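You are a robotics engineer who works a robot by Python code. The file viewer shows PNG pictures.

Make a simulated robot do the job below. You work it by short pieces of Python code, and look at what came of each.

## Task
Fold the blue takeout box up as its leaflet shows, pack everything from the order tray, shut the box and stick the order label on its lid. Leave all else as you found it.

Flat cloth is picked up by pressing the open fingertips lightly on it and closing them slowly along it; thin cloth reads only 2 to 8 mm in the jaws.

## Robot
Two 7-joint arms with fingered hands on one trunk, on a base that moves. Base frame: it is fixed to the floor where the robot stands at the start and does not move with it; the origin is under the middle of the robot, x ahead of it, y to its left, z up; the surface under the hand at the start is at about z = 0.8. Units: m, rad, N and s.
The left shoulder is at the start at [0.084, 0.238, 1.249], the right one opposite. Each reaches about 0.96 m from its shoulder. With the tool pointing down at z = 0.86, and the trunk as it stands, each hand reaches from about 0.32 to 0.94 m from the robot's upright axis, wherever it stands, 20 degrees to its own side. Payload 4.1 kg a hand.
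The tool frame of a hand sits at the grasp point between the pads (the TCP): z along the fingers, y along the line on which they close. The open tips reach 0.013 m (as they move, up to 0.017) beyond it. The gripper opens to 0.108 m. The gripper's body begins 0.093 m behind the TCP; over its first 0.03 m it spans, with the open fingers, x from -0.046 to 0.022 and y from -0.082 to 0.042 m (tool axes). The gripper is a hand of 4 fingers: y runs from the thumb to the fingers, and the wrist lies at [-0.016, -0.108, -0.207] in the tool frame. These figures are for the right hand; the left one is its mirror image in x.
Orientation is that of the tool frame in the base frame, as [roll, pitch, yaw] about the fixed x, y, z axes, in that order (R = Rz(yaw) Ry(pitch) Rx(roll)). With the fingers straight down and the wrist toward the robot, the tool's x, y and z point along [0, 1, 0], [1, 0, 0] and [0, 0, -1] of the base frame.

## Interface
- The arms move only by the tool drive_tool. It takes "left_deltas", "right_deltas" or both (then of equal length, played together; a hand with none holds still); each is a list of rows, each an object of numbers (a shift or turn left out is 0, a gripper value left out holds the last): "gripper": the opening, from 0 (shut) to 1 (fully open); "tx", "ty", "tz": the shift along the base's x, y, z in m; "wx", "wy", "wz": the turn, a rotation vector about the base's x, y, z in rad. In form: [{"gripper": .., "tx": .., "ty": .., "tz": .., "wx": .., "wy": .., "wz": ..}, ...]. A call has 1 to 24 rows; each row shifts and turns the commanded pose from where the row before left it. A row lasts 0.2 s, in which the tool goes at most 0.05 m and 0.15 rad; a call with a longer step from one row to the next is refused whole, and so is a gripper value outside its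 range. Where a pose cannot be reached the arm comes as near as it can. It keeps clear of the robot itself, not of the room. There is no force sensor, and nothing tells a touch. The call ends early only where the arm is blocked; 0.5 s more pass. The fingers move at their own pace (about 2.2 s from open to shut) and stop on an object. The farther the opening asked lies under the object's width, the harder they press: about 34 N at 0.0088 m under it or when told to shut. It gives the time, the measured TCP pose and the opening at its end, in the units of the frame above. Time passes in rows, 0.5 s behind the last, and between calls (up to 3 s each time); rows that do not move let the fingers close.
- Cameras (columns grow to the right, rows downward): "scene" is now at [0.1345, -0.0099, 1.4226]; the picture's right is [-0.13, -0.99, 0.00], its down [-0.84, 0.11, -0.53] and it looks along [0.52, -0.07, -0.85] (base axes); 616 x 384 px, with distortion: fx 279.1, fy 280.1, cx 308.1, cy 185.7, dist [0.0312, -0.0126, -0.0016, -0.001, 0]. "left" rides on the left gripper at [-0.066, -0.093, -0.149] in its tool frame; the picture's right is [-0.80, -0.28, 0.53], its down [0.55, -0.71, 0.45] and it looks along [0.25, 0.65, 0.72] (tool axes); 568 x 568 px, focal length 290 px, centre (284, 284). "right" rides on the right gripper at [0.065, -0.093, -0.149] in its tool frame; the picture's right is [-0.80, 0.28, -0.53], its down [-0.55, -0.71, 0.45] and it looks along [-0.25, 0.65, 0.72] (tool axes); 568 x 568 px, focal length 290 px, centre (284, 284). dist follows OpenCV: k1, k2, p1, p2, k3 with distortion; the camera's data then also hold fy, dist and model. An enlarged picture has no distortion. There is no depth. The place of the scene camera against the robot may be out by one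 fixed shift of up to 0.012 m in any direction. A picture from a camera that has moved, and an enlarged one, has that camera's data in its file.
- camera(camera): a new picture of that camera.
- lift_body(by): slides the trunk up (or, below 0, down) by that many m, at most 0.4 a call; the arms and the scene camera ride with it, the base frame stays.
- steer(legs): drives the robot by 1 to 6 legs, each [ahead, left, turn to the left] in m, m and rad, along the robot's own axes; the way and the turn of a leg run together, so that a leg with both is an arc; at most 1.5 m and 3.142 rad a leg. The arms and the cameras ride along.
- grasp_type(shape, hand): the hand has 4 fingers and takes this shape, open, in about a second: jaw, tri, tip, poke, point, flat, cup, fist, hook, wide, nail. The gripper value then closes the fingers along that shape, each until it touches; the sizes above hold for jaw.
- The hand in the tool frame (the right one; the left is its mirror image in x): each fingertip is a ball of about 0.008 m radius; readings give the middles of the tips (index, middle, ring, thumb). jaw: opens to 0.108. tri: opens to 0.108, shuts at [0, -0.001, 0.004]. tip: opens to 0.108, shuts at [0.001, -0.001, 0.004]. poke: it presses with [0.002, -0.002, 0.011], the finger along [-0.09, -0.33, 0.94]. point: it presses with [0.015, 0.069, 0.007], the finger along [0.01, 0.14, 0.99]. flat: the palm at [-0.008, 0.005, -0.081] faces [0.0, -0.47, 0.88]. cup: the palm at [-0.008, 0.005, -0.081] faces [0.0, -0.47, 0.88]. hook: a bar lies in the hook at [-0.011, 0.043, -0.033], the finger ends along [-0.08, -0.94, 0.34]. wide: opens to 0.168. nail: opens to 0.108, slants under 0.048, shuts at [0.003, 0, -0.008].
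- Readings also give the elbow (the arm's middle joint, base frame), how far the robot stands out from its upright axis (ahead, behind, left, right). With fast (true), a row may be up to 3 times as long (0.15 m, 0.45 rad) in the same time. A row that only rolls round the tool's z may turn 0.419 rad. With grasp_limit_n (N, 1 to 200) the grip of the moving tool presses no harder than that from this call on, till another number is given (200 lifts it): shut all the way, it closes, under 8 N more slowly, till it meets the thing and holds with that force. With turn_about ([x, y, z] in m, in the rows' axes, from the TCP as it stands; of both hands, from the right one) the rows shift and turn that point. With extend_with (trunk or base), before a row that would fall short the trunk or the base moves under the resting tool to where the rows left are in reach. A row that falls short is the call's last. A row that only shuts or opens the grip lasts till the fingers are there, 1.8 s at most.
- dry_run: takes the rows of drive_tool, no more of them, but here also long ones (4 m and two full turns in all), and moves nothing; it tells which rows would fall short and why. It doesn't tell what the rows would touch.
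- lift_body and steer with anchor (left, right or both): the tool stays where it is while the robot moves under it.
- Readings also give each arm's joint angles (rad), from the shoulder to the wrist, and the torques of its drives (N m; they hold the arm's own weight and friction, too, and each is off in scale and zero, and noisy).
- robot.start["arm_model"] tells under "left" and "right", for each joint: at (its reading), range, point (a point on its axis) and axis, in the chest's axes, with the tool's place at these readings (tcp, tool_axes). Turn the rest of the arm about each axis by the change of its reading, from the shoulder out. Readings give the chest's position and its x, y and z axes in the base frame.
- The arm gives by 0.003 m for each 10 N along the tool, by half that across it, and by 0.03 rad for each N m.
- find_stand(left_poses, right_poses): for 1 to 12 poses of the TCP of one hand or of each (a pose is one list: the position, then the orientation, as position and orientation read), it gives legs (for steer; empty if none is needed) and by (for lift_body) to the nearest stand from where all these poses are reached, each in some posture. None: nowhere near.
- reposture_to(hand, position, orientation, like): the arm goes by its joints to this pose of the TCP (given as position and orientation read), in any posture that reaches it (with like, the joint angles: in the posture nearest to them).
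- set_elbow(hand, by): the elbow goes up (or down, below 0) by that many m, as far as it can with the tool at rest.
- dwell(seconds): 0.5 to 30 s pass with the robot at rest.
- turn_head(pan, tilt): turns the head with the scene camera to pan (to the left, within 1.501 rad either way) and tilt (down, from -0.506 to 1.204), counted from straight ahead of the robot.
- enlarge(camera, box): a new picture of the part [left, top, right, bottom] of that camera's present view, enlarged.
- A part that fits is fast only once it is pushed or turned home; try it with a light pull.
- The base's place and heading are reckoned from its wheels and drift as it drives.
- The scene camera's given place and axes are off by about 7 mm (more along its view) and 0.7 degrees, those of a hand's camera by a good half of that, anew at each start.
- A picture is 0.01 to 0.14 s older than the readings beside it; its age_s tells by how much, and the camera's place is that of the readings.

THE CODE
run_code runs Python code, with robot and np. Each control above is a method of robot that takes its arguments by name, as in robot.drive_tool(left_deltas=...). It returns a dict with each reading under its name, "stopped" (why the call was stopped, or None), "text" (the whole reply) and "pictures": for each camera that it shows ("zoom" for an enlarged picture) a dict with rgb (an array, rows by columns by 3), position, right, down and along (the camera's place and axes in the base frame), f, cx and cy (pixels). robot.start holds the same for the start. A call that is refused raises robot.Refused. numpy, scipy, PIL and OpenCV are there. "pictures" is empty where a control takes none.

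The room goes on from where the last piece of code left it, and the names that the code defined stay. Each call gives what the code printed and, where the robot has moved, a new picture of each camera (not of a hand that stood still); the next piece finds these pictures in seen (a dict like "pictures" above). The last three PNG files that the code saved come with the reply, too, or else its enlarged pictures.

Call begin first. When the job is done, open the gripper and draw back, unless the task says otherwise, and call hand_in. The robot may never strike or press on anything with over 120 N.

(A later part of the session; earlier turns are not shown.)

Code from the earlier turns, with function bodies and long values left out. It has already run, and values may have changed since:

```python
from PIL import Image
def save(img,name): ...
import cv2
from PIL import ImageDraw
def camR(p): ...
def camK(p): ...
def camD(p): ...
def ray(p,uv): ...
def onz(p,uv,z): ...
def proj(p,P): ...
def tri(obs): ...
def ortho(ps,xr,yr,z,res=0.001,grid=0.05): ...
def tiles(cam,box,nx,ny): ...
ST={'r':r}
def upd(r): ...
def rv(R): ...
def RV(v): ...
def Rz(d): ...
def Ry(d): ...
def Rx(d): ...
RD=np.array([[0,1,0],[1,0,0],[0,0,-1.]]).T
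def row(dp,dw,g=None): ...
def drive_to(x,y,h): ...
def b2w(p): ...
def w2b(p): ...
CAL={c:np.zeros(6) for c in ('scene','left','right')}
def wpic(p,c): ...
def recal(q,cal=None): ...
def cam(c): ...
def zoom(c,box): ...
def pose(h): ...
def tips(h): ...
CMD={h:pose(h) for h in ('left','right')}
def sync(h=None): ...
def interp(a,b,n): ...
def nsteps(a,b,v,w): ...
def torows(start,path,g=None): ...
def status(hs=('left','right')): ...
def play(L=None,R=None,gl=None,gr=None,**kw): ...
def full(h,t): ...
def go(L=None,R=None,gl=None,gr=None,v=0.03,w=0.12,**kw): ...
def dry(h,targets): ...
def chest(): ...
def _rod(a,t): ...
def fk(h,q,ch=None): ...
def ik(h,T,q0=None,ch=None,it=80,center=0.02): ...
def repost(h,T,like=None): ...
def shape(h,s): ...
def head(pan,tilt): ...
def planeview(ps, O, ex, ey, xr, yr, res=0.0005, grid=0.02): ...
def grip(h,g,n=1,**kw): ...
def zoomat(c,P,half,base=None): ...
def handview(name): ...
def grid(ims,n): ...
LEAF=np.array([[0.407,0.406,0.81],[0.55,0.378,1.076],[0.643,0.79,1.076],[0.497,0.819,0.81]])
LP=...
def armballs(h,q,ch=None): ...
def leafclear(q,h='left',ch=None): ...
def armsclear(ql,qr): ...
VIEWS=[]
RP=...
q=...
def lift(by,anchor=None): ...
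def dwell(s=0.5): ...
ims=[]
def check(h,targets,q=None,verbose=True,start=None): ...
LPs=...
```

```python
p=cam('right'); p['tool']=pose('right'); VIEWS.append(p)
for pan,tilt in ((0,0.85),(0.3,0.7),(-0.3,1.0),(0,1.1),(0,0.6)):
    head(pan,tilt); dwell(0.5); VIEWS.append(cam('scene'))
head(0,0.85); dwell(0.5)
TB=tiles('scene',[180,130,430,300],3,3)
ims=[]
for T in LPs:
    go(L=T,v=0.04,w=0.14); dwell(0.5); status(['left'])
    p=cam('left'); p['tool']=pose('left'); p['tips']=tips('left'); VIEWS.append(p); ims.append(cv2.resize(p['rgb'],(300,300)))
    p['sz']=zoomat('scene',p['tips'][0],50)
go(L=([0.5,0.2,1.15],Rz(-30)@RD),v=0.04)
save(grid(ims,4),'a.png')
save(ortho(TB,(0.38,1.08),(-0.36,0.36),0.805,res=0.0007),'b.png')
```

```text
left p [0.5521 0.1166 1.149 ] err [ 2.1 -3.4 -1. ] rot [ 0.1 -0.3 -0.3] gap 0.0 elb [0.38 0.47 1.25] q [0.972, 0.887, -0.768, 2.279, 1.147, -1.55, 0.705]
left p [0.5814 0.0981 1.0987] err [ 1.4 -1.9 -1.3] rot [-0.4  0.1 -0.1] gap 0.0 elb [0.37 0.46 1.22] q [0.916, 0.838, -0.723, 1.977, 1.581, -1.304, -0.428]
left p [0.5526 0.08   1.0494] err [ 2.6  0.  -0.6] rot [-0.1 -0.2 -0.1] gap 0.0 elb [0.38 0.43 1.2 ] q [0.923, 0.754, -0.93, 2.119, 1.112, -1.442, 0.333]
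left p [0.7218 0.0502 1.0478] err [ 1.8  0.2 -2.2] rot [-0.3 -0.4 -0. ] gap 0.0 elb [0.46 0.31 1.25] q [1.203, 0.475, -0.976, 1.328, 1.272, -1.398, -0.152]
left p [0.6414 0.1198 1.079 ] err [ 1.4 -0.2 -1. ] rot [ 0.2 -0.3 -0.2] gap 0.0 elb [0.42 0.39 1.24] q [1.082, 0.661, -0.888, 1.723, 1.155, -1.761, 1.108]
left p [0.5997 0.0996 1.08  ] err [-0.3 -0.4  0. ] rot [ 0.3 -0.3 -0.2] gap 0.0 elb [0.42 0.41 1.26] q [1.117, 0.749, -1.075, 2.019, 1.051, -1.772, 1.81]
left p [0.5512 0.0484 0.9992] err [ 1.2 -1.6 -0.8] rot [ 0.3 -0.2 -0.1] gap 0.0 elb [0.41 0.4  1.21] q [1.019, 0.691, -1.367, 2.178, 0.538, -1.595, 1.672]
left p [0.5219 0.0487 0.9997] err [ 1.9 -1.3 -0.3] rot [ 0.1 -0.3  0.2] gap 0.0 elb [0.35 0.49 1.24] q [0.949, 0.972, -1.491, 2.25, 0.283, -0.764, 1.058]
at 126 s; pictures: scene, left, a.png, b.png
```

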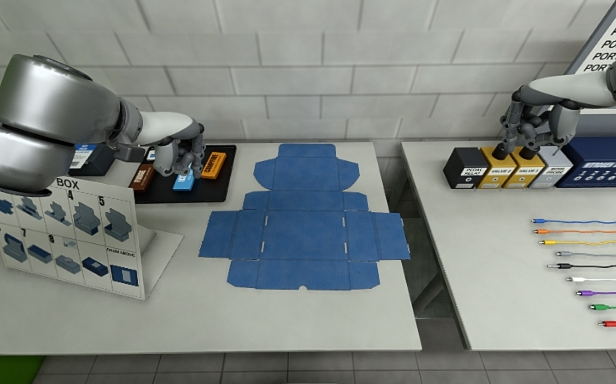

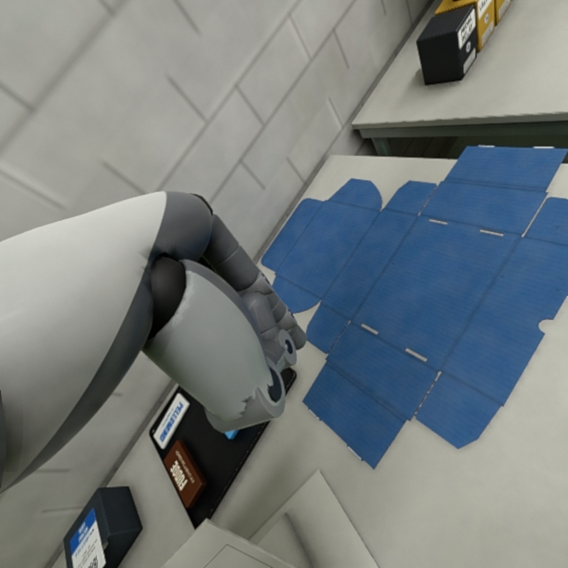

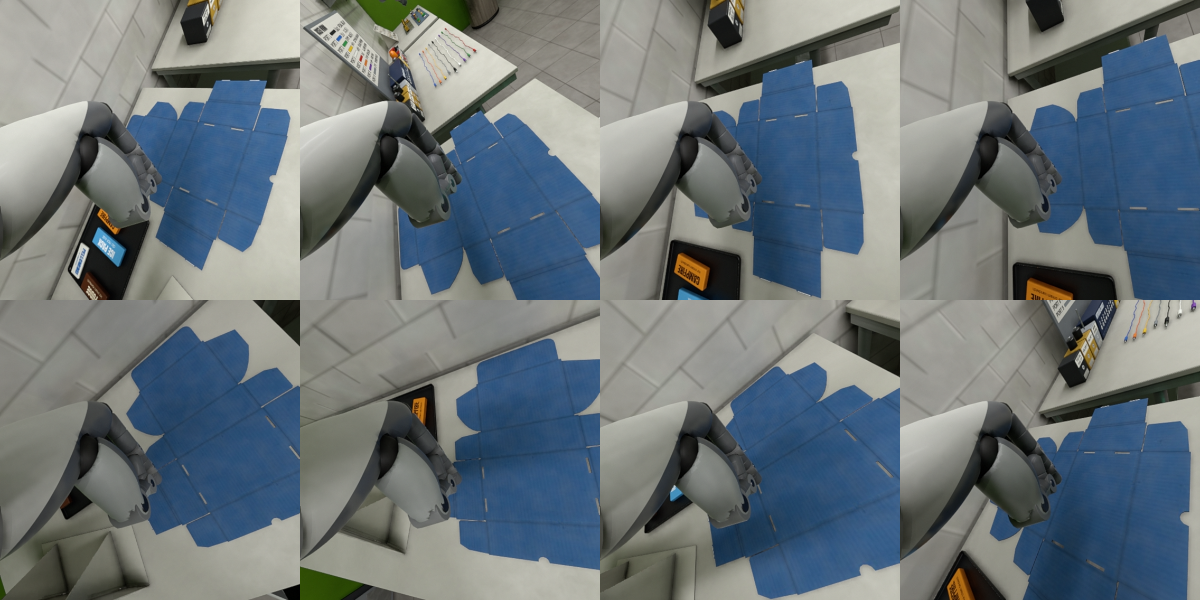

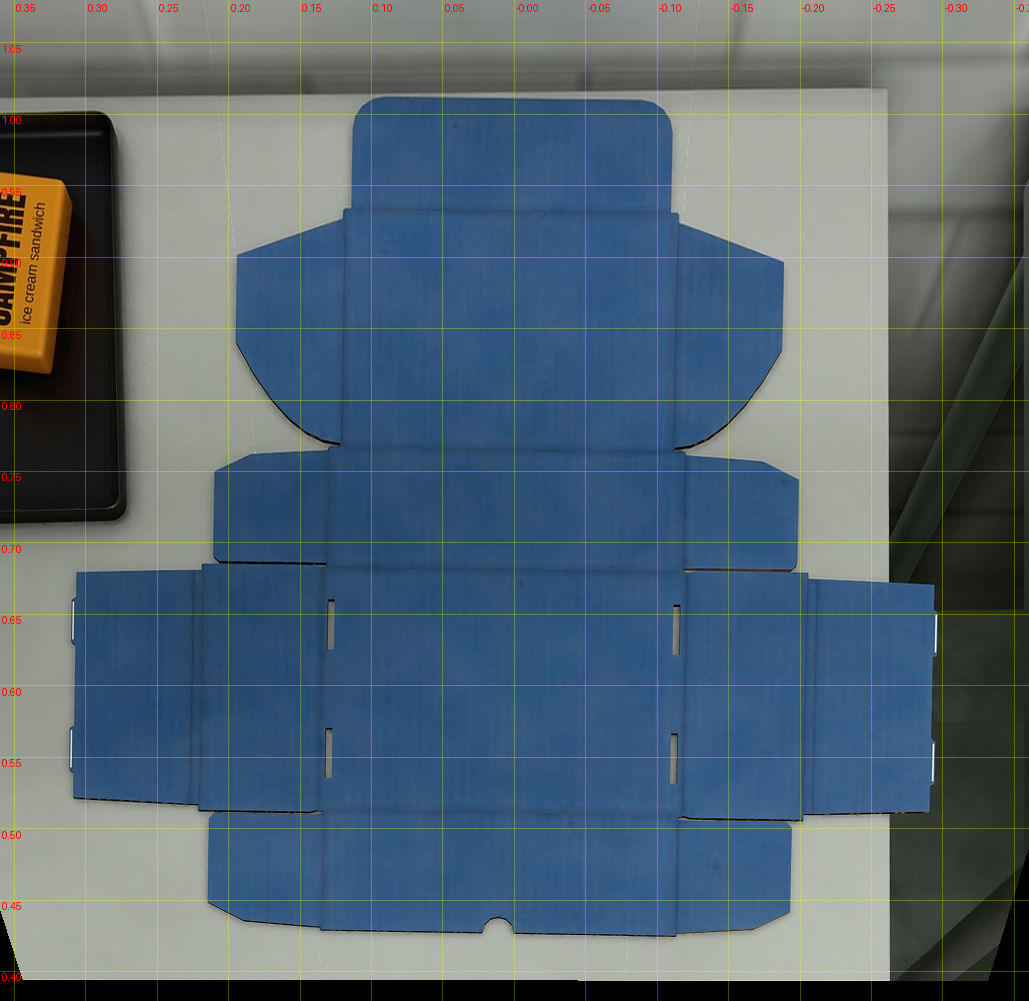

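```python
from scipy.optimize import least_squares
px=[(345,212),(678,216),(237,256),(783,262),(236,343),(782,350),(335,446),(680,452),(214,471),(799,480),(213,562),(800,572),(77,573),(934,585),(74,798),(930,811),(203,810),(797,822),(208,903),(790,912),(498,922),(331,624),(676,630),(329,753),(674,758),(362,104),(662,108)]
FP=np.array([[1.08-r*0.0007,0.36-c*0.0007,0.805] for c,r in px])
def blue(im):
    im=im.astype(np.float32); return (im[...,2]-im[...,0])/(im.sum(2)+30)
def patch(ps,P,half,res=0.0005): return ortho(ps,(P[0]-half-1e-7,P[0]+half),(P[1]-half-1e-7,P[1]+half),P[2],res=res,grid=0)
TPL=[blue(patch(TB,P,0.024)) for P in FP]
def match(p,i,P,srch):
    im=patch(p,P,0.024+srch)
    c=im[int(srch/0.0005):-int(srch/0.0005),int(srch/0.0005):-int(srch/0.0005)]
    if (c.sum(2)==0).mean()>0.01: return None
    M=cv2.matchTemplate(blue(im),TPL[i],cv2.TM_CCOEFF_NORMED)
    _,s,_,(x,y)=cv2.minMaxLoc(M)
    if x in (0,M.shape[1]-1) or y in (0,M.shape[0]-1): return None
    sub=lambda a,b,c:0.5*(a-c)/(a-2*b+c)
    xx=x+sub(*M[y,x-1:x+2]); yy=y+sub(*M[y-1:y+2,x])
    Q=np.array([P[0]+srch-yy*0.0005,P[1]+srch-xx*0.0005,P[2]])
    return s,proj(p,Q)[0]
OBS=[]
for k,p in enumerate(VIEWS):
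    for i,P in enumerate(FP):
        m=match(p,i,P,0.022)
        if m and m[0]>(0.72 if 21<=i<=24 else 0.9): OBS.append((k,i,m[1]))
print(len(OBS),np.bincount([o[0] for o in OBS]))
def ba(OBS,extra=None):
    n=len(FP); byv={}
    for k,i,uv in OBS: byv.setdefault(k,[]).append((i,uv))
    def unpack(x):
        cal={'scene':x[0:6],'left':x[6:12],'right':x[12:18]}; P=np.c_[x[21:21+2*n].reshape(n,2),np.zeros(n)]
        P[:,2]=x[18]+x[19]*(P[:,0]-0.6)+x[20]*P[:,1]; return cal,P
    def f(x):
        cal,P=unpack(x); e=[]
        for k,l in byv.items():
            q=recal(VIEWS[k],cal); e.append((proj(q,P[[i for i,_ in l]])-np.array([uv for _,uv in l])).ravel())
        e.append(x[:18]/np.array(([0.012]*3+[0.015]*3)+([0.005]*3+[0.008]*3)*2)*0.7); e.append(x[19:21]/0.002)
        if extra: e.append(extra(cal))
        return np.concatenate(e)
    x0=np.r_[np.zeros(18),0.805,0,0,FP[:,:2].ravel()]
    s=least_squares(f,x0,loss='soft_l1',x_scale=0.001)
    print('median res',np.median(np.abs(s.fun)),'plane',s.x[18:21]); return unpack(s.x),s
(cal,P3),s=ba(OBS)
for c in cal: print(c,cal[c][:3]*1000,np.degrees(cal[c][3:]))
print(np.round((P3-FP)*1000,1)[::3])
```

```text
215 [10  8  5  2  1  5  6  9  4  5 27 26 27 27 24  3  0  2  0 10 10  4]
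median res 0.20869050772834896 plane [0.8015 0.0001 0.0009]
scene [ 5.5495 12.6225 -4.1999] [ 0.5019 -0.225  -0.6415]
left [-0.7596  2.0755  4.4508] [ 0.2945  0.041  -0.2856]
right [-0.109   0.4077 -0.9361] [-0.0734  0.0357 -0.0015]
[[-25.7 -11.6  -3.4]
 [-24.8  -4.3  -3.7]
 [-22.9 -10.8  -3.4]
 [-24.   -7.3  -3.7]
 [-19.5  -9.6  -3.3]
 [-25.4  -4.4  -3.8]
 [-16.9  -6.7  -3.4]
 [-20.7  -8.1  -3.4]
 [-21.9  -4.5  -3.7]]
at 126 s; pictures: none, as the robot has not moved
```

```python
for it in range(2):
    CAL.update(cal); VIEWS=[recal(p) for p in VIEWS]; TB=[recal(p) for p in TB]; FP=P3.copy()
    TPL=[blue(patch(TB,P,0.024)) for P in FP]
    OBS=[]
    for k,p in enumerate(VIEWS):
        for i,P in enumerate(FP):
            m=match(p,i,P,0.008)
            if m and m[0]>(0.72 if 21<=i<=24 else 0.93): OBS.append((k,i,m[1]))
    print(len(OBS),np.bincount([o[0] for o in OBS]))
    (cal,P3),s=ba(OBS)
    for c in cal: print(c,cal[c][:3]*1000,np.degrees(cal[c][3:]))
CAL.update(cal); VIEWS=[recal(p) for p in VIEWS]; TB=[recal(p) for p in TB]
def mark(p,pts,rad=None,col=(255,0,0),img=None):
    I=Image.fromarray(p['rgb'] if img is None else img); D=ImageDraw.Draw(I)
    for P in np.array(pts).reshape(-1,3):
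        u,v=proj(p,P)[0]; r=2 if rad is None else rad*p['f']/np.dot(P-p['position'],p['along'])
        D.ellipse([u-r,v-r,u+r,v+r],outline=col)
    return np.array(I)
ims=[]
for p in VIEWS:
    if 'sz' in p:
        z=recal(p['sz']); ims.append(mark(z,p['tips'][[0,3]],0.008)[72:312,188:428])
save(grid(ims[:15],5),'a.png')
save(ortho(TB,(0.36,1.06),(-0.36,0.36),P3[:,2].mean(),res=0.0007),'b.png')
```

```text
422 [16 17 20 14 14 18 15 17 14 23 25 24 25 25 22 21 15 18 16 19 14 14 16]
median res 0.27110725375949585 plane [ 0.8007  0.001  -0.0017]
scene [ 6.0939 11.6927 -2.309 ] [ 0.684  -0.1941 -0.6941]
left [-0.0111  4.1307  5.8961] [ 0.2196  0.0392 -0.1706]
right [-0.0386 -0.4391  0.1164] [0.0771 0.1439 0.1369]
421 [17 16 20 14 15 18 14 17 14 23 25 24 25 25 22 21 15 18 16 19 14 14 15]
median res 0.2724103277048755 plane [ 0.8006  0.0009 -0.0018]
scene [ 6.2167 11.6583 -2.1996] [ 0.6897 -0.1862 -0.6963]
left [0.1413 4.1847 5.9668] [ 0.2183  0.0516 -0.1675]
right [-0.0709 -0.309   0.2681] [0.0628 0.152  0.1319]
at 126 s; pictures: a.png, b.png
```

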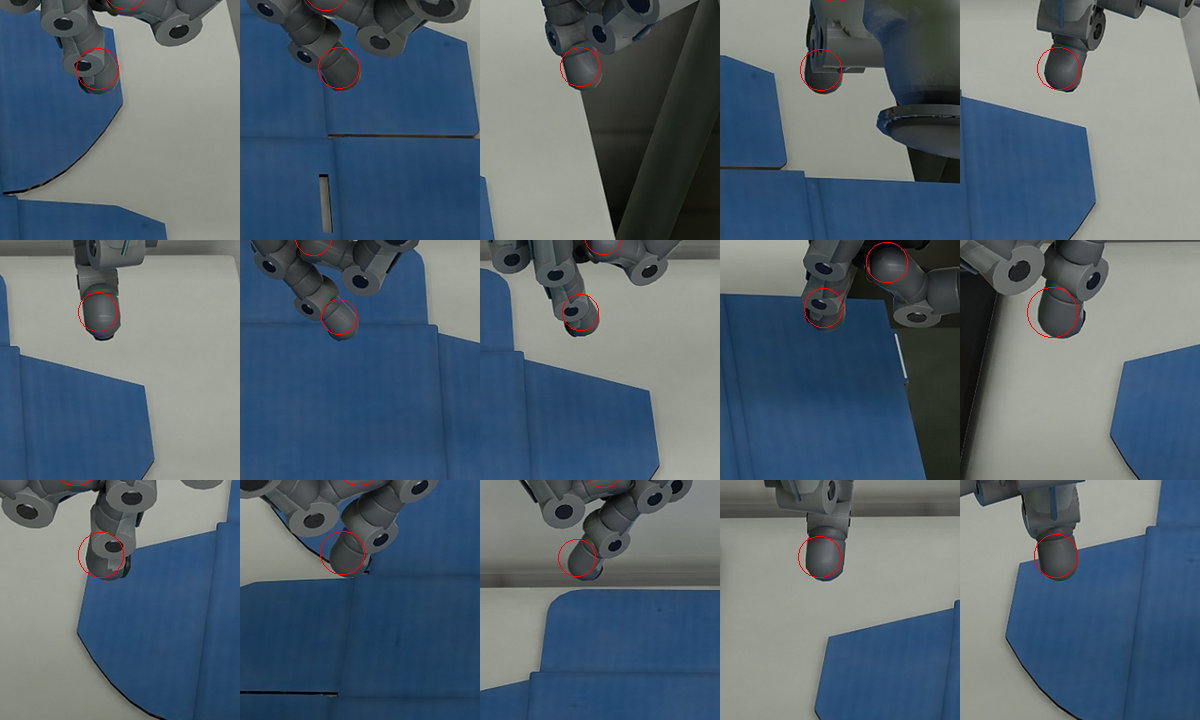

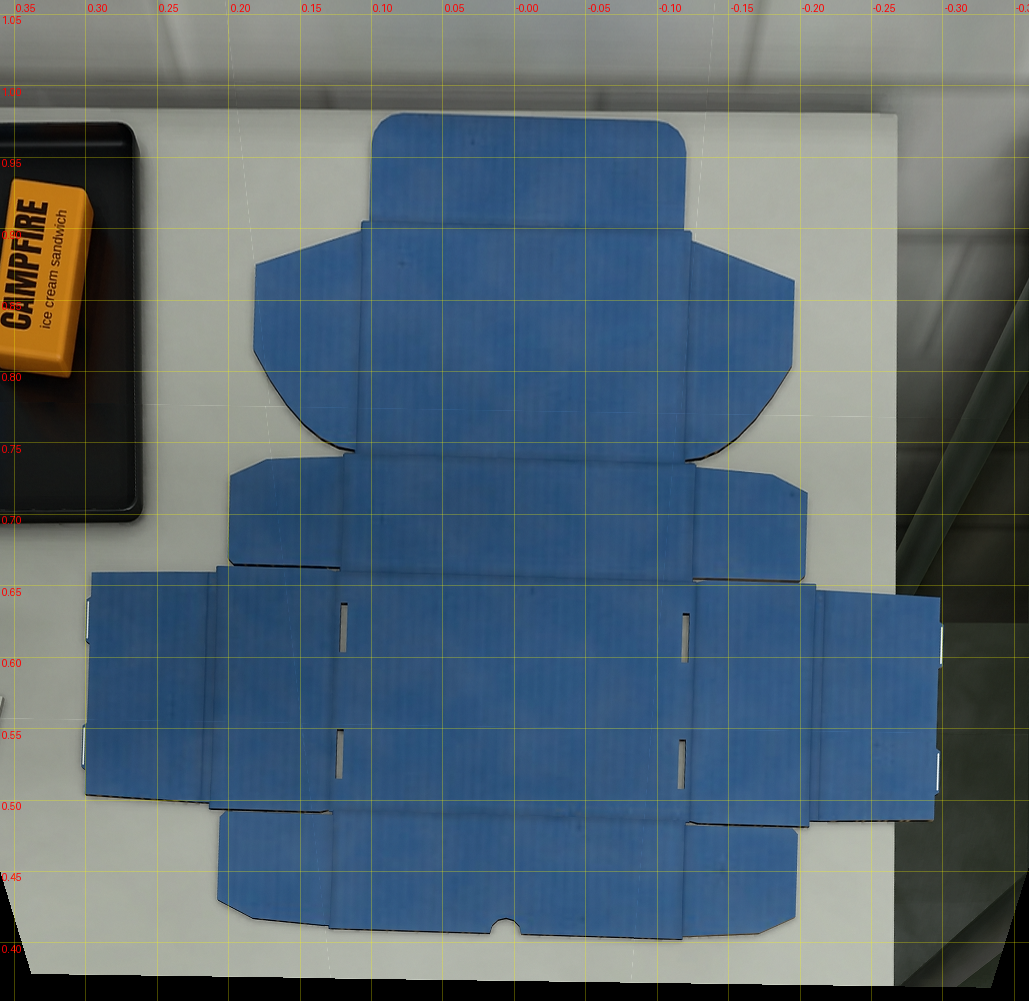

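```python
ZT=0.7995
sl=P3[21:25,:2]; C=sl.mean(0); d=((sl[0]-sl[1])+(sl[2]-sl[3]))/2; ang=np.degrees(np.arctan2(-d[0],d[1])); print(C,ang,np.linalg.norm(d))
Rb=Rz(ang); O=np.r_[C,0.8008]
T4=tiles('scene',[290,130,420,300],2,4)
save(planeview(T4,O,-Rb[:,1],-Rb[:,0],(-0.02,0.32),(-0.11,0.185),res=0.0003,grid=0.01),'a.png')
save(planeview(T4,O,-Rb[:,1],-Rb[:,0],(-0.02,0.32),(-0.42,-0.06),res=0.00033,grid=0.01),'b.png')
go(R=([0.53,-0.24,0.95],Rz(70)@Ry(-10)@RD),v=0.04); dwell()
b=cam('right'); 
ims=[zoomat('right',P,45,b)['rgb'] for P in ([0.52,-0.298,0.80],[0.525,-0.118,0.80],[0.485,-0.2,0.80],[0.48,-0.125,0.8])]
save(grid(ims,2),'c.png')
```

```text
[0.5749 0.0037] -1.5321998972077746 0.23822792546046226
at 129 s; pictures: scene, right, a.png, b.png, c.png
```

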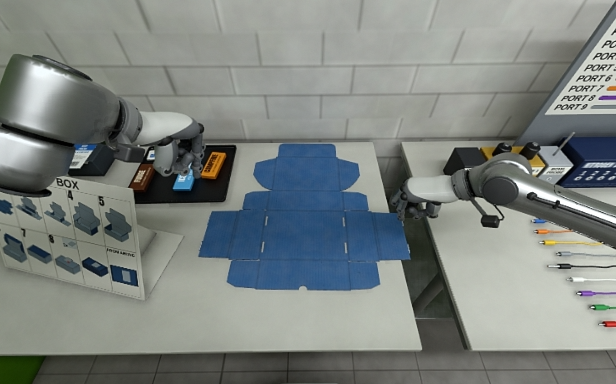

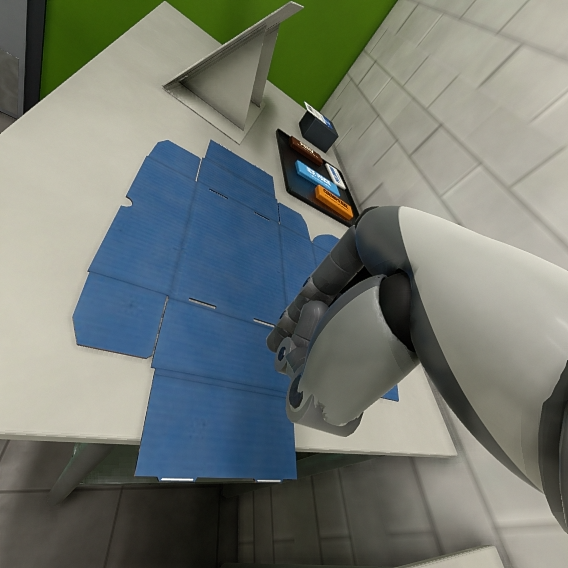

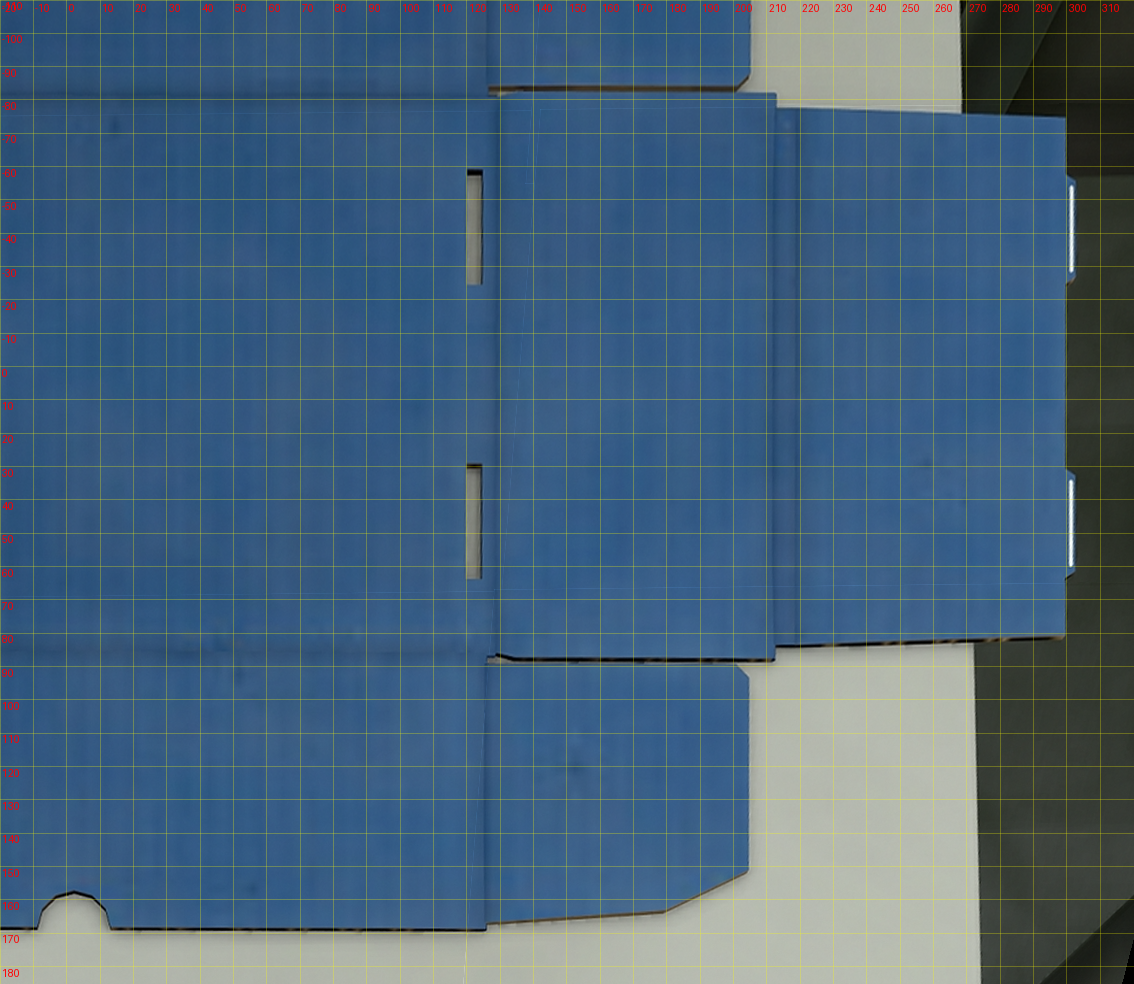

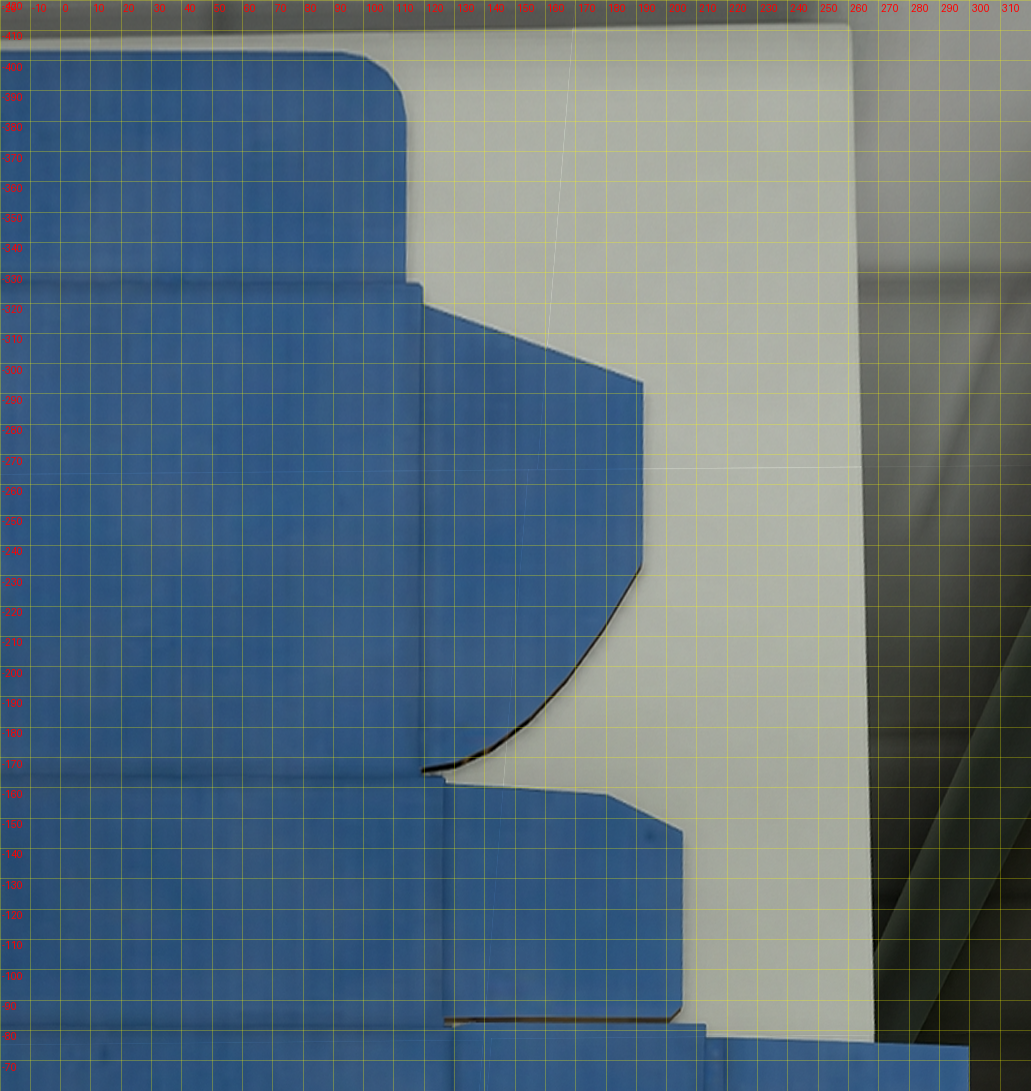

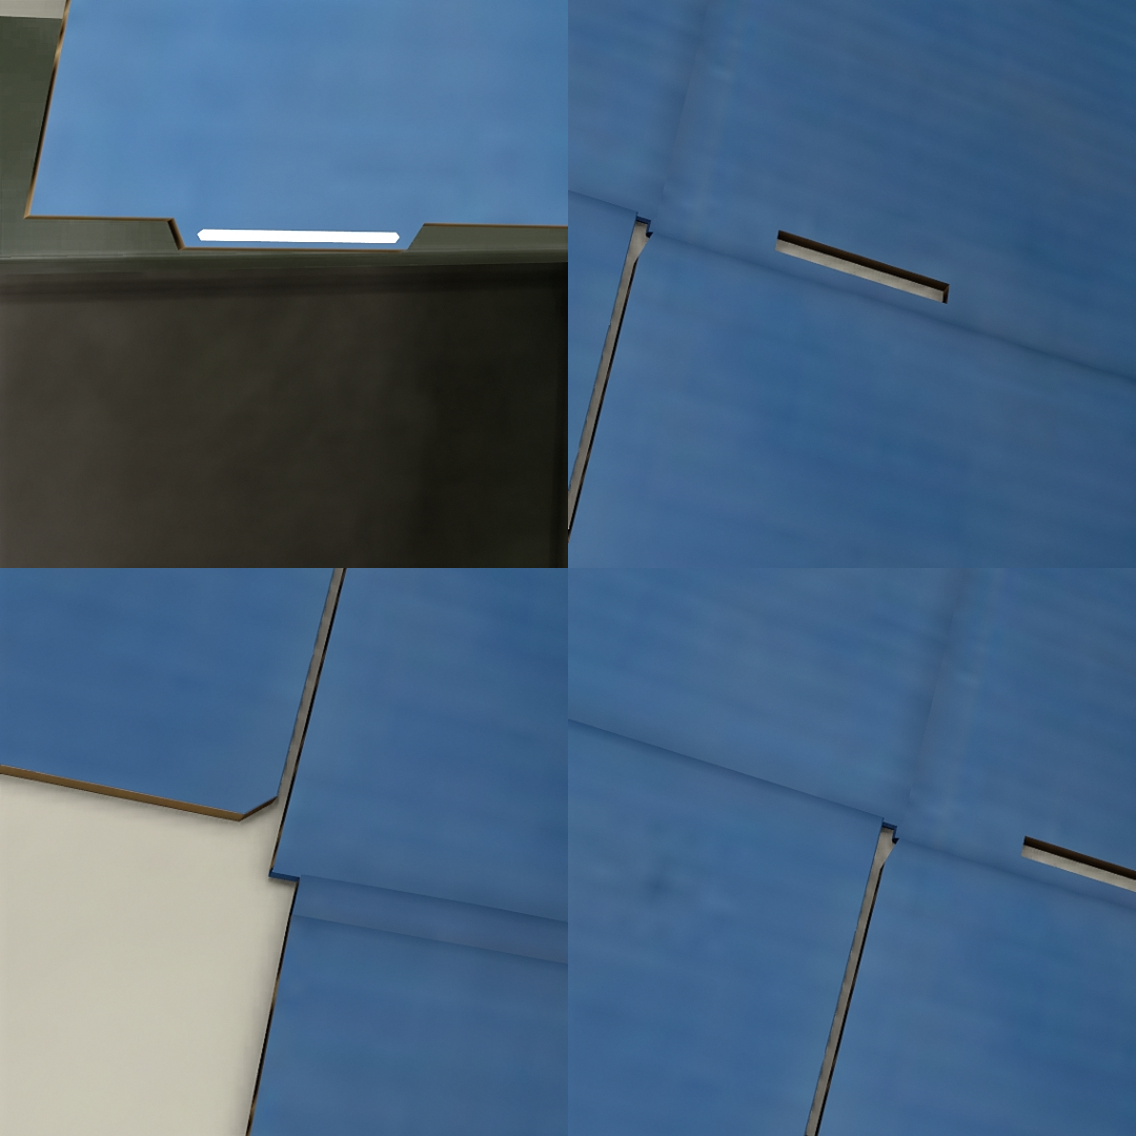

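```python
def mir(poly): return [(x,-y) for x,y in poly]
PAN={}  # name: (parent, hinge point, hinge axis, polygon) flat coords in mm
PAN['floor']=(None,None,None,[(-84.5,-126.7),(84.5,-126.7),(84.5,126.7),(-84.5,126.7)])
PAN['F']=('floor',(-84.5,0),(0,1),[(-84.5,-123.7),(-84.5,123.7),(-166.5,123.7),(-166.5,11),(-156,0),(-166.5,-11),(-166.5,-123.7)])
PAN['B']=('floor',(84.5,0),(0,-1),[(84.5,-124),(84.5,124),(166.5,124),(166.5,-124)])
PAN['lid']=('B',(166.5,0),(0,-1),[(166.5,-117),(166.5,117),(329,117),(329,-117)])
PAN['tuck']=('lid',(329,0),(0,-1),[(329,-111.7),(329,111.7),(385,111.7),(399,105.5),(405.5,91),(405.5,-91),(399,-105.5),(385,-111.7)])
ear=[(86.5,123.7),(86.5,198.5),(90.5,202.5),(149,202.5),(161,177),(164.5,123.7)]
dust=[(168,117),(170,129),(175,140),(184,152),(199,165),(216,177.5),(236,189.7),(296,189.7),(322,117)]
for s,n in ((1,'L'),(-1,'R')):
    m=(lambda p:p) if s==1 else mir
    PAN['eF'+n]=('F',(0,s*123.7),(s,0),m([(-x,y) for x,y in ear]))
    PAN['eB'+n]=('B',(0,s*124),(s,0),m(ear))
    PAN['d'+n]=('lid',(0,s*117),(s,0),m(dust))
    PAN['S'+n]=('floor',(0,s*126.7),(s,0),m([(-85,126.7),(85,126.7),(85,210.3),(-85,210.3)]))
    PAN['sp'+n]=('S'+n,(0,s*210.3),(s,0),m([(-81,210.3),(81,210.3),(81,216.8),(-81,216.8)]))
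    PAN['I'+n]=('sp'+n,(0,s*216.8),(s,0),m([(-81,216.8),(81,216.8),(78,297.3),(60,297.3),(59,300.2),(29,300.2),(28,297.3),(-28,297.3),(-29,300.2),(-59,300.2),(-60,297.3),(-78,297.3)]))
BOX=dict(x=O[0]-0.0022,y=O[1]-0.0023,z=0.8008,yaw=ang,**{k:0. for k in PAN if k!='floor'})
def ptf(name,B=None):
    B=B or BOX; par,hp,ax,_=PAN[name]
    if par is None: return Rz(B['yaw'])@Ry(B.get('pitch',0))@Rx(B.get('roll',0)),np.array([B['x'],B['y'],B['z']])
    R,t=ptf(par,B); h=np.array([hp[0],hp[1],0])/1000; Rl=_rod(np.array([ax[0],ax[1],0.]),np.radians(B[name]))
    return R@Rl,t+R@(h-Rl@h)
def pp(name,X,Y,Z=0,B=None,**ov):
    B=dict(B or BOX,**ov); R,t=ptf(name,B); return R@np.array([X,Y,Z])/1000+t
def poly(name,B=None):
    R,t=ptf(name,B); P=np.array(PAN[name][3],float); return np.c_[P,np.zeros(len(P))]/1000@R.T+t
def overlay(p,B=None,names=None,img=None,col=(255,255,0),sc=1):
    im=p['rgb'] if img is None else img
    if sc!=1: im=cv2.resize(im,None,fx=sc,fy=sc,interpolation=cv2.INTER_CUBIC)
    I=Image.fromarray(im); D=ImageDraw.Draw(I,'RGBA')
    for n in names or PAN:
        P=poly(n,B)
        for a,b in zip(P,np.roll(P,-1,0)):
            uv=(proj(p,np.linspace(a,b,8))+0.5)*sc-0.5
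            if (uv>-5000).all() and (uv<9000).all(): D.line([tuple(x) for x in uv],fill=col+(150,))
    return np.array(I)
def bf(X,Y,Z=0): return pp('floor',X,Y,Z)
def BR(): return Rz(BOX['yaw'])
z=zoom('scene',[180,130,430,300]); save(overlay(z,sc=1.5),'a.png')
print('table edge',onz(cam('scene'),[(200,353),(420,350),(466,349)],ZT))
check('left',[(bf(10,55,100),Rz(-90)@RD),(bf(10,55,12),Rz(-90)@RD)])
check('right',[(bf(-150,-50,100),Ry(-10)@RD),(bf(-150,-50,6),Ry(-10)@RD)])
check('right',[(bf(-150,-50,100),Rz(20)@Ry(-10)@RD),(bf(-150,-50,6),Rz(20)@Ry(-10)@RD)])
```

```text
table edge [[ 0.2695  0.2384  0.7995]
 [ 0.2684 -0.2593  0.7995]
 [ 0.2695 -0.3635  0.7995]]
left [0.584 0.056 0.901] q [ 1.54  0.64 -2.34  1.59  0.46  0.26  0.88] ep,er,leaf,arms [0.    0.    0.142 0.211] elb [0.46 0.34 1.36]
left [0.584 0.056 0.813] q [ 1.34  0.55 -2.28  1.37  0.37  0.29  0.87] ep,er,leaf,arms [0.    0.    0.097 0.218] elb [0.46 0.33 1.28]
right [ 0.421 -0.045  0.901] q [-0.1   0.15 -0.94  2.12 -0.62 -1.4   0.85] ep,er,leaf,arms [0.    0.    9.    0.258] elb [ 0.05 -0.27  0.96]
right [ 0.421 -0.045  0.807] q [-0.14  0.19 -0.93  1.87 -0.68 -1.15  1.04] ep,er,leaf,arms [0.    0.    9.    0.284] elb [ 0.04 -0.29  0.96]
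right [ 0.421 -0.045  0.901] q [-0.05  0.31 -0.93  2.22 -0.32 -1.26  0.64] ep,er,leaf,arms [0.    0.    9.    0.287] elb [ 0.07 -0.33  0.97]
right [ 0.421 -0.045  0.807] q [-0.11  0.33 -0.93  1.95 -0.4  -0.97  0.74] ep,er,leaf,arms [0.    0.    9.    0.311] elb [ 0.05 -0.34  0.97]
at 129 s; pictures: a.png
```

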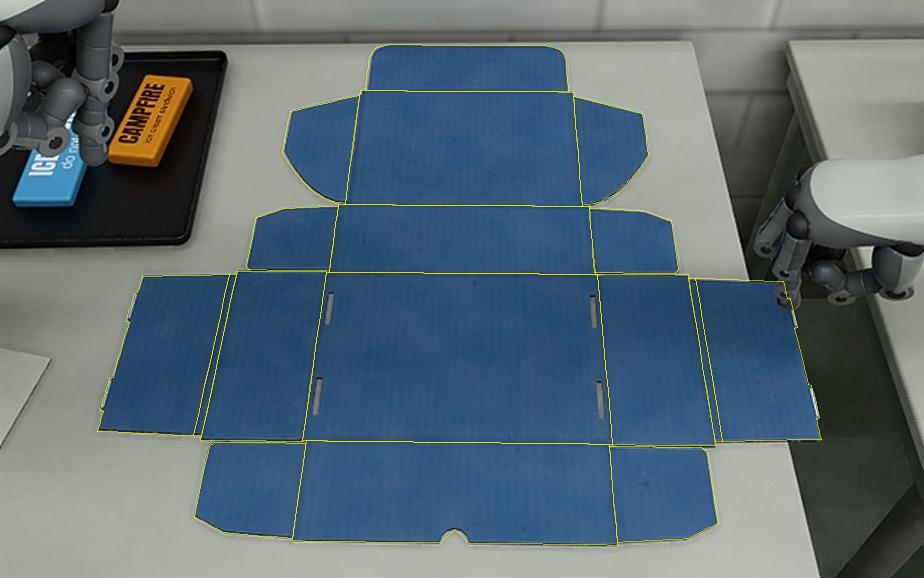

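```python
go(R=([0.48,-0.24,0.98],Rz(40)@RD))
shape('left','jaw'); grip('left',0.7)
RL=BR()@Rz(-90)@RD
go(L=(bf(15,50,200),RL)); status(['left']); print(leafclear(ST['r']['left_joint angles']))
go(L=bf(15,50,100)); status(['left']); print(leafclear(ST['r']['left_joint angles']))
go(L=bf(15,50,25),v=0.02); status(['left']); print(leafclear(ST['r']['left_joint angles']))
def jac(h):
    p,R,P,A=fk(h,ST['r'][h+'_joint angles']); return np.vstack([np.cross(A,p-P).T,A.T])
def tq(h): return np.array(ST['r'][h+'_joint torques'])
t0=tq('left')
for zz in (20,17,15,14,13,12,11,10,9):
    go(L=bf(15,50,zz))
    F=np.linalg.lstsq(jac('left')[:3].T,tq('left')-t0,rcond=None)[0]
    print(zz,np.round((pose('left')[0]-CMD['left'][0])*1000,1),np.round(tips('left')[:,2]*1000,1),np.round(F,1),np.round(tq('left')-t0,2))
```

```text
left p [0.5907 0.049  0.9994] err [ 1.6 -2.  -1.4] rot [-0.2  0.   0.2] gap 0.0784 elb [0.45 0.34 1.45] q [1.77, 0.709, -2.393, 1.71, 0.379, 0.34, 1.035]
0.2107735308812561
left p [0.5894 0.05   0.8995] err [ 0.3 -1.  -1.3] rot [-0.2  0.1  0.2] gap 0.0784 elb [0.46 0.34 1.36] q [1.538, 0.632, -2.325, 1.56, 0.372, 0.293, 0.939]
0.14705189811327768
left p [0.5892 0.049  0.824 ] err [ 0.1 -2.  -1.8] rot [-0.2  0.1  0.1] gap 0.0784 elb [0.46 0.33 1.29] q [1.379, 0.55, -2.299, 1.386, 0.377, 0.312, 0.878]
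0.10830411807279303
20 [ 0.7 -0.8 -1.2] [814.4 815.5 819.9 816.5] [-0.4  0.3  0.2] [-0.12  0.06 -0.13  0.2   0.05 -0.02  0.09]
17 [ 0.6  0.  -1.9] [810.7 811.8 816.3 812.8] [ 0.5 -0.9 -1.8] [-0.64 -0.52  0.04 -0.05  0.11 -0.03  0.04]
15 [ 0.2 -2.3  0.4] [811.  812.1 816.6 813.1] [-0.1  0.  -3.7] [-2.19 -0.19 -0.85  0.15 -0.02 -0.3   0.05]
14 [ 0.4 -2.3  1.6] [812.2 813.  816.7 813.7] [ 1.9 -1.3 -7.2] [-2.62 -0.82 -1.22 -0.75  0.11 -0.41 -0.01]
13 [ 0.6 -2.8  2.5] [811.6 811.9 816.7 812.8] [ 1.5 -0.8 -8.3] [-3.09 -1.   -2.24 -0.56  0.02 -0.64 -0.05]
12 [ 0.7 -3.   3.5] [811.6 811.9 816.7 812.8] [  2.1  -0.4 -11.9] [-4.87 -0.8  -3.22 -0.94 -0.14 -0.95 -0.11]
11 [ 0.7 -3.   4.4] [811.5 811.8 816.6 812.7] [  2.3  -0.3 -14. ] [-5.72 -0.99 -4.02 -0.93 -0.15 -1.23 -0.09]
10 [ 0.7 -3.   5.4] [811.5 811.8 816.6 812.7] [  2.6  -1.4 -16.6] [-6.72 -1.73 -4.14 -0.76 -0.13 -1.46 -0.18]
9 [ 0.7 -3.2  6.4] [811.5 811.8 816.6 812.7] [  2.7  -1.5 -18.5] [-7.59 -1.98 -4.72 -0.71 -0.21 -1.66 -0.17]
at 144 s; pictures: scene, right, left
```

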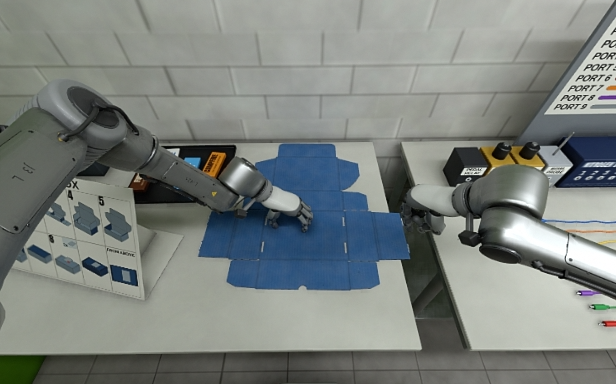

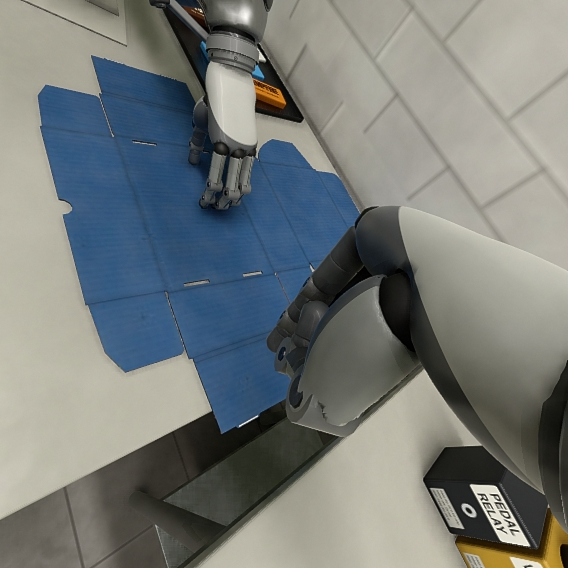

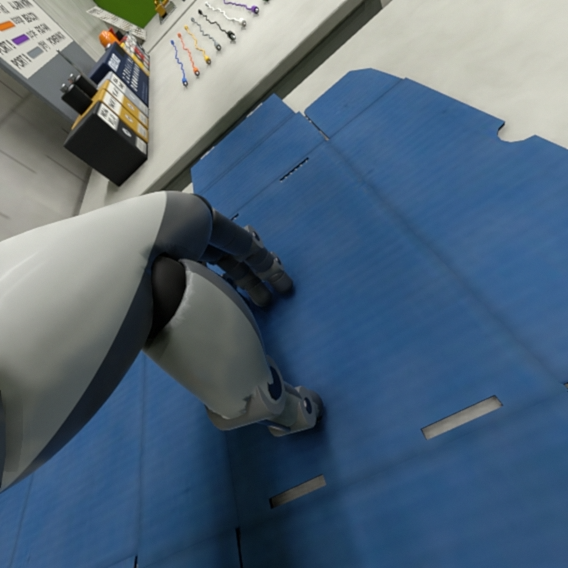

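```python
go(L=bf(15,50,12.5))
shape('right','nail'); grip('right',0.38,2); print(ST['r']['right_fingertips'])
def tipT(h,i,P,R): return (np.array(P)-R@np.array(ST['r'][h+'_fingertips'][i]),R)
RN=BR()@Ry(-8)@RD
go(R=tipT('right',3,bf(-190,-45,120),RN)); 
go(R=tipT('right',3,bf(-190,-45,20),RN),v=0.02); status(['right'])
def force(h,t0): return np.linalg.lstsq(jac(h)[:3].T,tq(h)-t0,rcond=None)[0]
def touch(h,d,step=0.001,maxd=0.03,Fmax=3.0,verbose=True):
    d=np.array(d,float)/np.linalg.norm(d); t0=tq(h); e0=pose(h)[0]-CMD[h][0]; k=h[0].upper()
    for i in range(int(maxd/step)):
        go(**{k:CMD[h][0]+d*step})
        F=force(h,t0); e=pose(h)[0]-CMD[h][0]-e0
        if verbose: print(i,'e',np.round(e*1000,1),'F',np.round(F,1),'tipz',np.round(tips(h)[:,2]*1000,1))
        if F@d>Fmax and -e@d>0.0006: return True
    return False
touch('right',[0,0,-1],maxd=0.02)
b=cam('left'); save(zoomat('left',tips('right')[3],48,b)['rgb'],'a.png'); save(zoomat('right',tips('right')[3],48)['rgb'],'b.png')
```

```text
[[0.0008, 0.0283, -0.008], [-0.0085, -0.004, -0.0496], [-0.0267, -0.0068, -0.0586], [-0.0008, -0.0289, -0.009]]
right p [ 0.4091 -0.0381  0.8163] err [-2.4  0.4  0.4] rot [0.  0.2 0.3] gap 0.0411 elb [ 0.1  -0.33  0.97] q [0.03, 0.323, -1.143, 1.932, -0.579, -1.37, 1.251]
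0 e [1.6 0.  0.4] F [ 1.9  1.1 -1. ] tipz [827.5 864.3 872.8 820.7]
1 e [ 1.2 -0.7 -0.9] F [ 0.7  0.9 -1.2] tipz [825.2 862.  870.5 818.3]
2 e [-0.1 -0.2 -1.2] F [ 0.2  0.2 -0.6] tipz [823.9 860.7 869.2 817.1]
3 e [ 1.4 -1.7  0. ] F [1.3 0.4 0. ] tipz [824.1 860.9 869.5 817.3]
4 e [ 0.9 -1.2 -0.6] F [ 0.7  0.1 -0.8] tipz [822.5 859.3 867.8 815.7]
5 e [ 1.  -0.9 -0.9] F [ 2.8  1.2 -1.7] tipz [821.2 858.  866.5 814.4]
6 e [ 0.4 -1.5 -0.7] F [-1.1 -0.8  1.4] tipz [820.4 857.2 865.7 813.6]
7 e [ 0.2 -1.2  0. ] F [ 0.4  0.4 -0.3] tipz [820.1 856.9 865.4 813.3]
8 e [ 0.3 -1.1  0.3] F [ 0.1  0.9 -0.8] tipz [819.4 856.2 864.7 812.6]
9 e [ 1.6 -2.   0.9] F [ 2.   1.7 -1.3] tipz [819.  855.8 864.3 812.2]
10 e [ 0.3 -1.   1.2] F [ 1.3  0.7 -1.5] tipz [818.3 855.1 863.6 811.5]
11 e [ 0.9 -1.4  1. ] F [-0.8 -0.7  0.5] tipz [817.1 853.9 862.4 810.3]
12 e [ 1.4 -1.4  1.9] F [ 2.3  0.9 -1.9] tipz [817.  853.8 862.3 810.2]
13 e [ 0.5 -2.   2.4] F [-0.4 -0.1 -2.3] tipz [816.5 853.3 861.8 810.4]
14 e [ 0.8 -2.   3. ] F [ 3.   0.8 -7. ] tipz [816.  852.9 861.5 809.5]
at 160 s; pictures: scene, right, a.png, b.png
```

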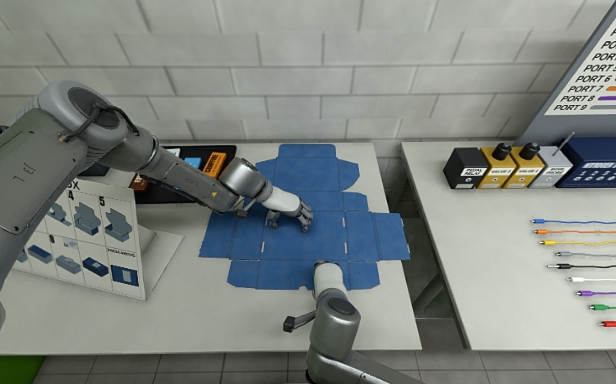

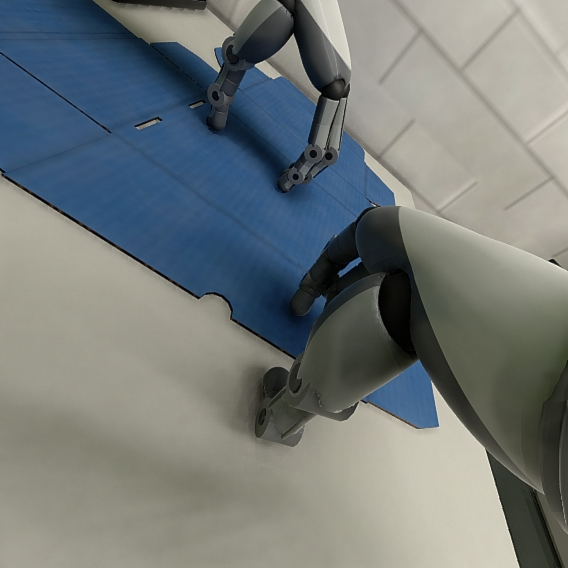

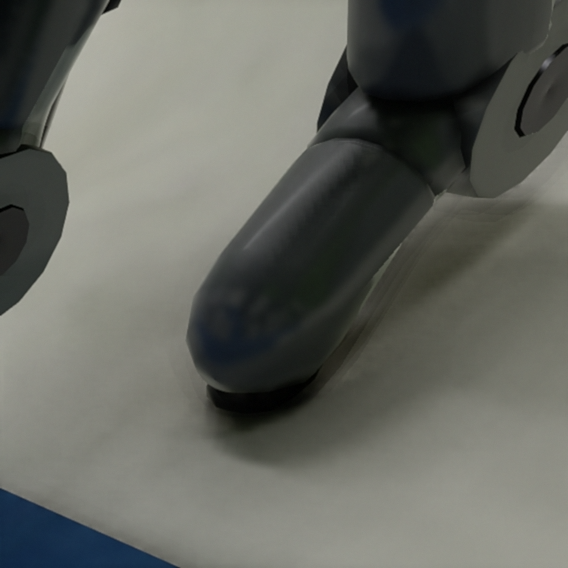

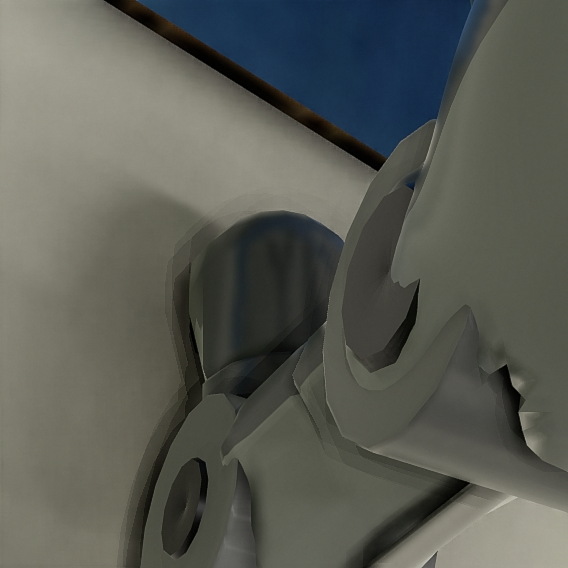

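```python
def inbox(P): return (np.array(P)-bf(0,0))@BR()*1000
go(R=CMD['right'][0]+[0,0,0.0005])
t0=tq('right'); ims=[]
for i in range(10):
    go(R=CMD['right'][0]+BR()@[0.006 if i<2 else 0.002,0,0])
    print(i,np.round(inbox(tips('right')[3]),1),np.round(force('right',t0),1),np.round((pose('right')[0]-CMD['right'][0])*1000,1))
    if i in (3,5,7,9): ims.append(zoomat('left',tips('right')[3],48)['rgb'])
    if force('right',t0)[0]>9: break
save(np.hstack(ims[-2:]),'a.png'); save(zoomat('right',tips('right')[3],60)['rgb'],'b.png')
```

```text
0 [-187.4  -47.     7.9] [ 0.  -0.7  0.3] [-2.7 -1.6  2.2]
1 [-179.3  -46.6    6.8] [-0.  -0.9  1.8] [-1.4 -1.4  1.6]
2 [-179.6  -46.1    7.4] [-0.  -0.6  0.7] [-3.6 -0.8  2.2]
3 [-177.   -46.2    7.9] [ 1.3 -0.5  0.9] [-3.  -0.9  2.7]
4 [-174.7  -46.5    8.7] [ 0.7 -1.3  1.5] [-2.7 -1.2  3.5]
5 [-172.   -46.8    7.5] [ 2.6 -0.3 -0.4] [-2.  -1.6  2.3]
6 [-172.8  -46.7    7.9] [ 2.3 -0.7  0. ] [-3.5 -1.3  2.7]
7 [-170.2  -46.6    8.8] [3.5 0.2 0.4] [-2.2 -1.7  3.4]
8 [-168.6  -46.5    9.3] [ 4.5  0.1 -0.3] [-3.3 -1.9  3. ]
9 [-164.7  -46.5    9.6] [ 5.5  0.5 -0.9] [-3.1 -1.6  3.7]
at 166 s; pictures: scene, right, a.png, b.png
```

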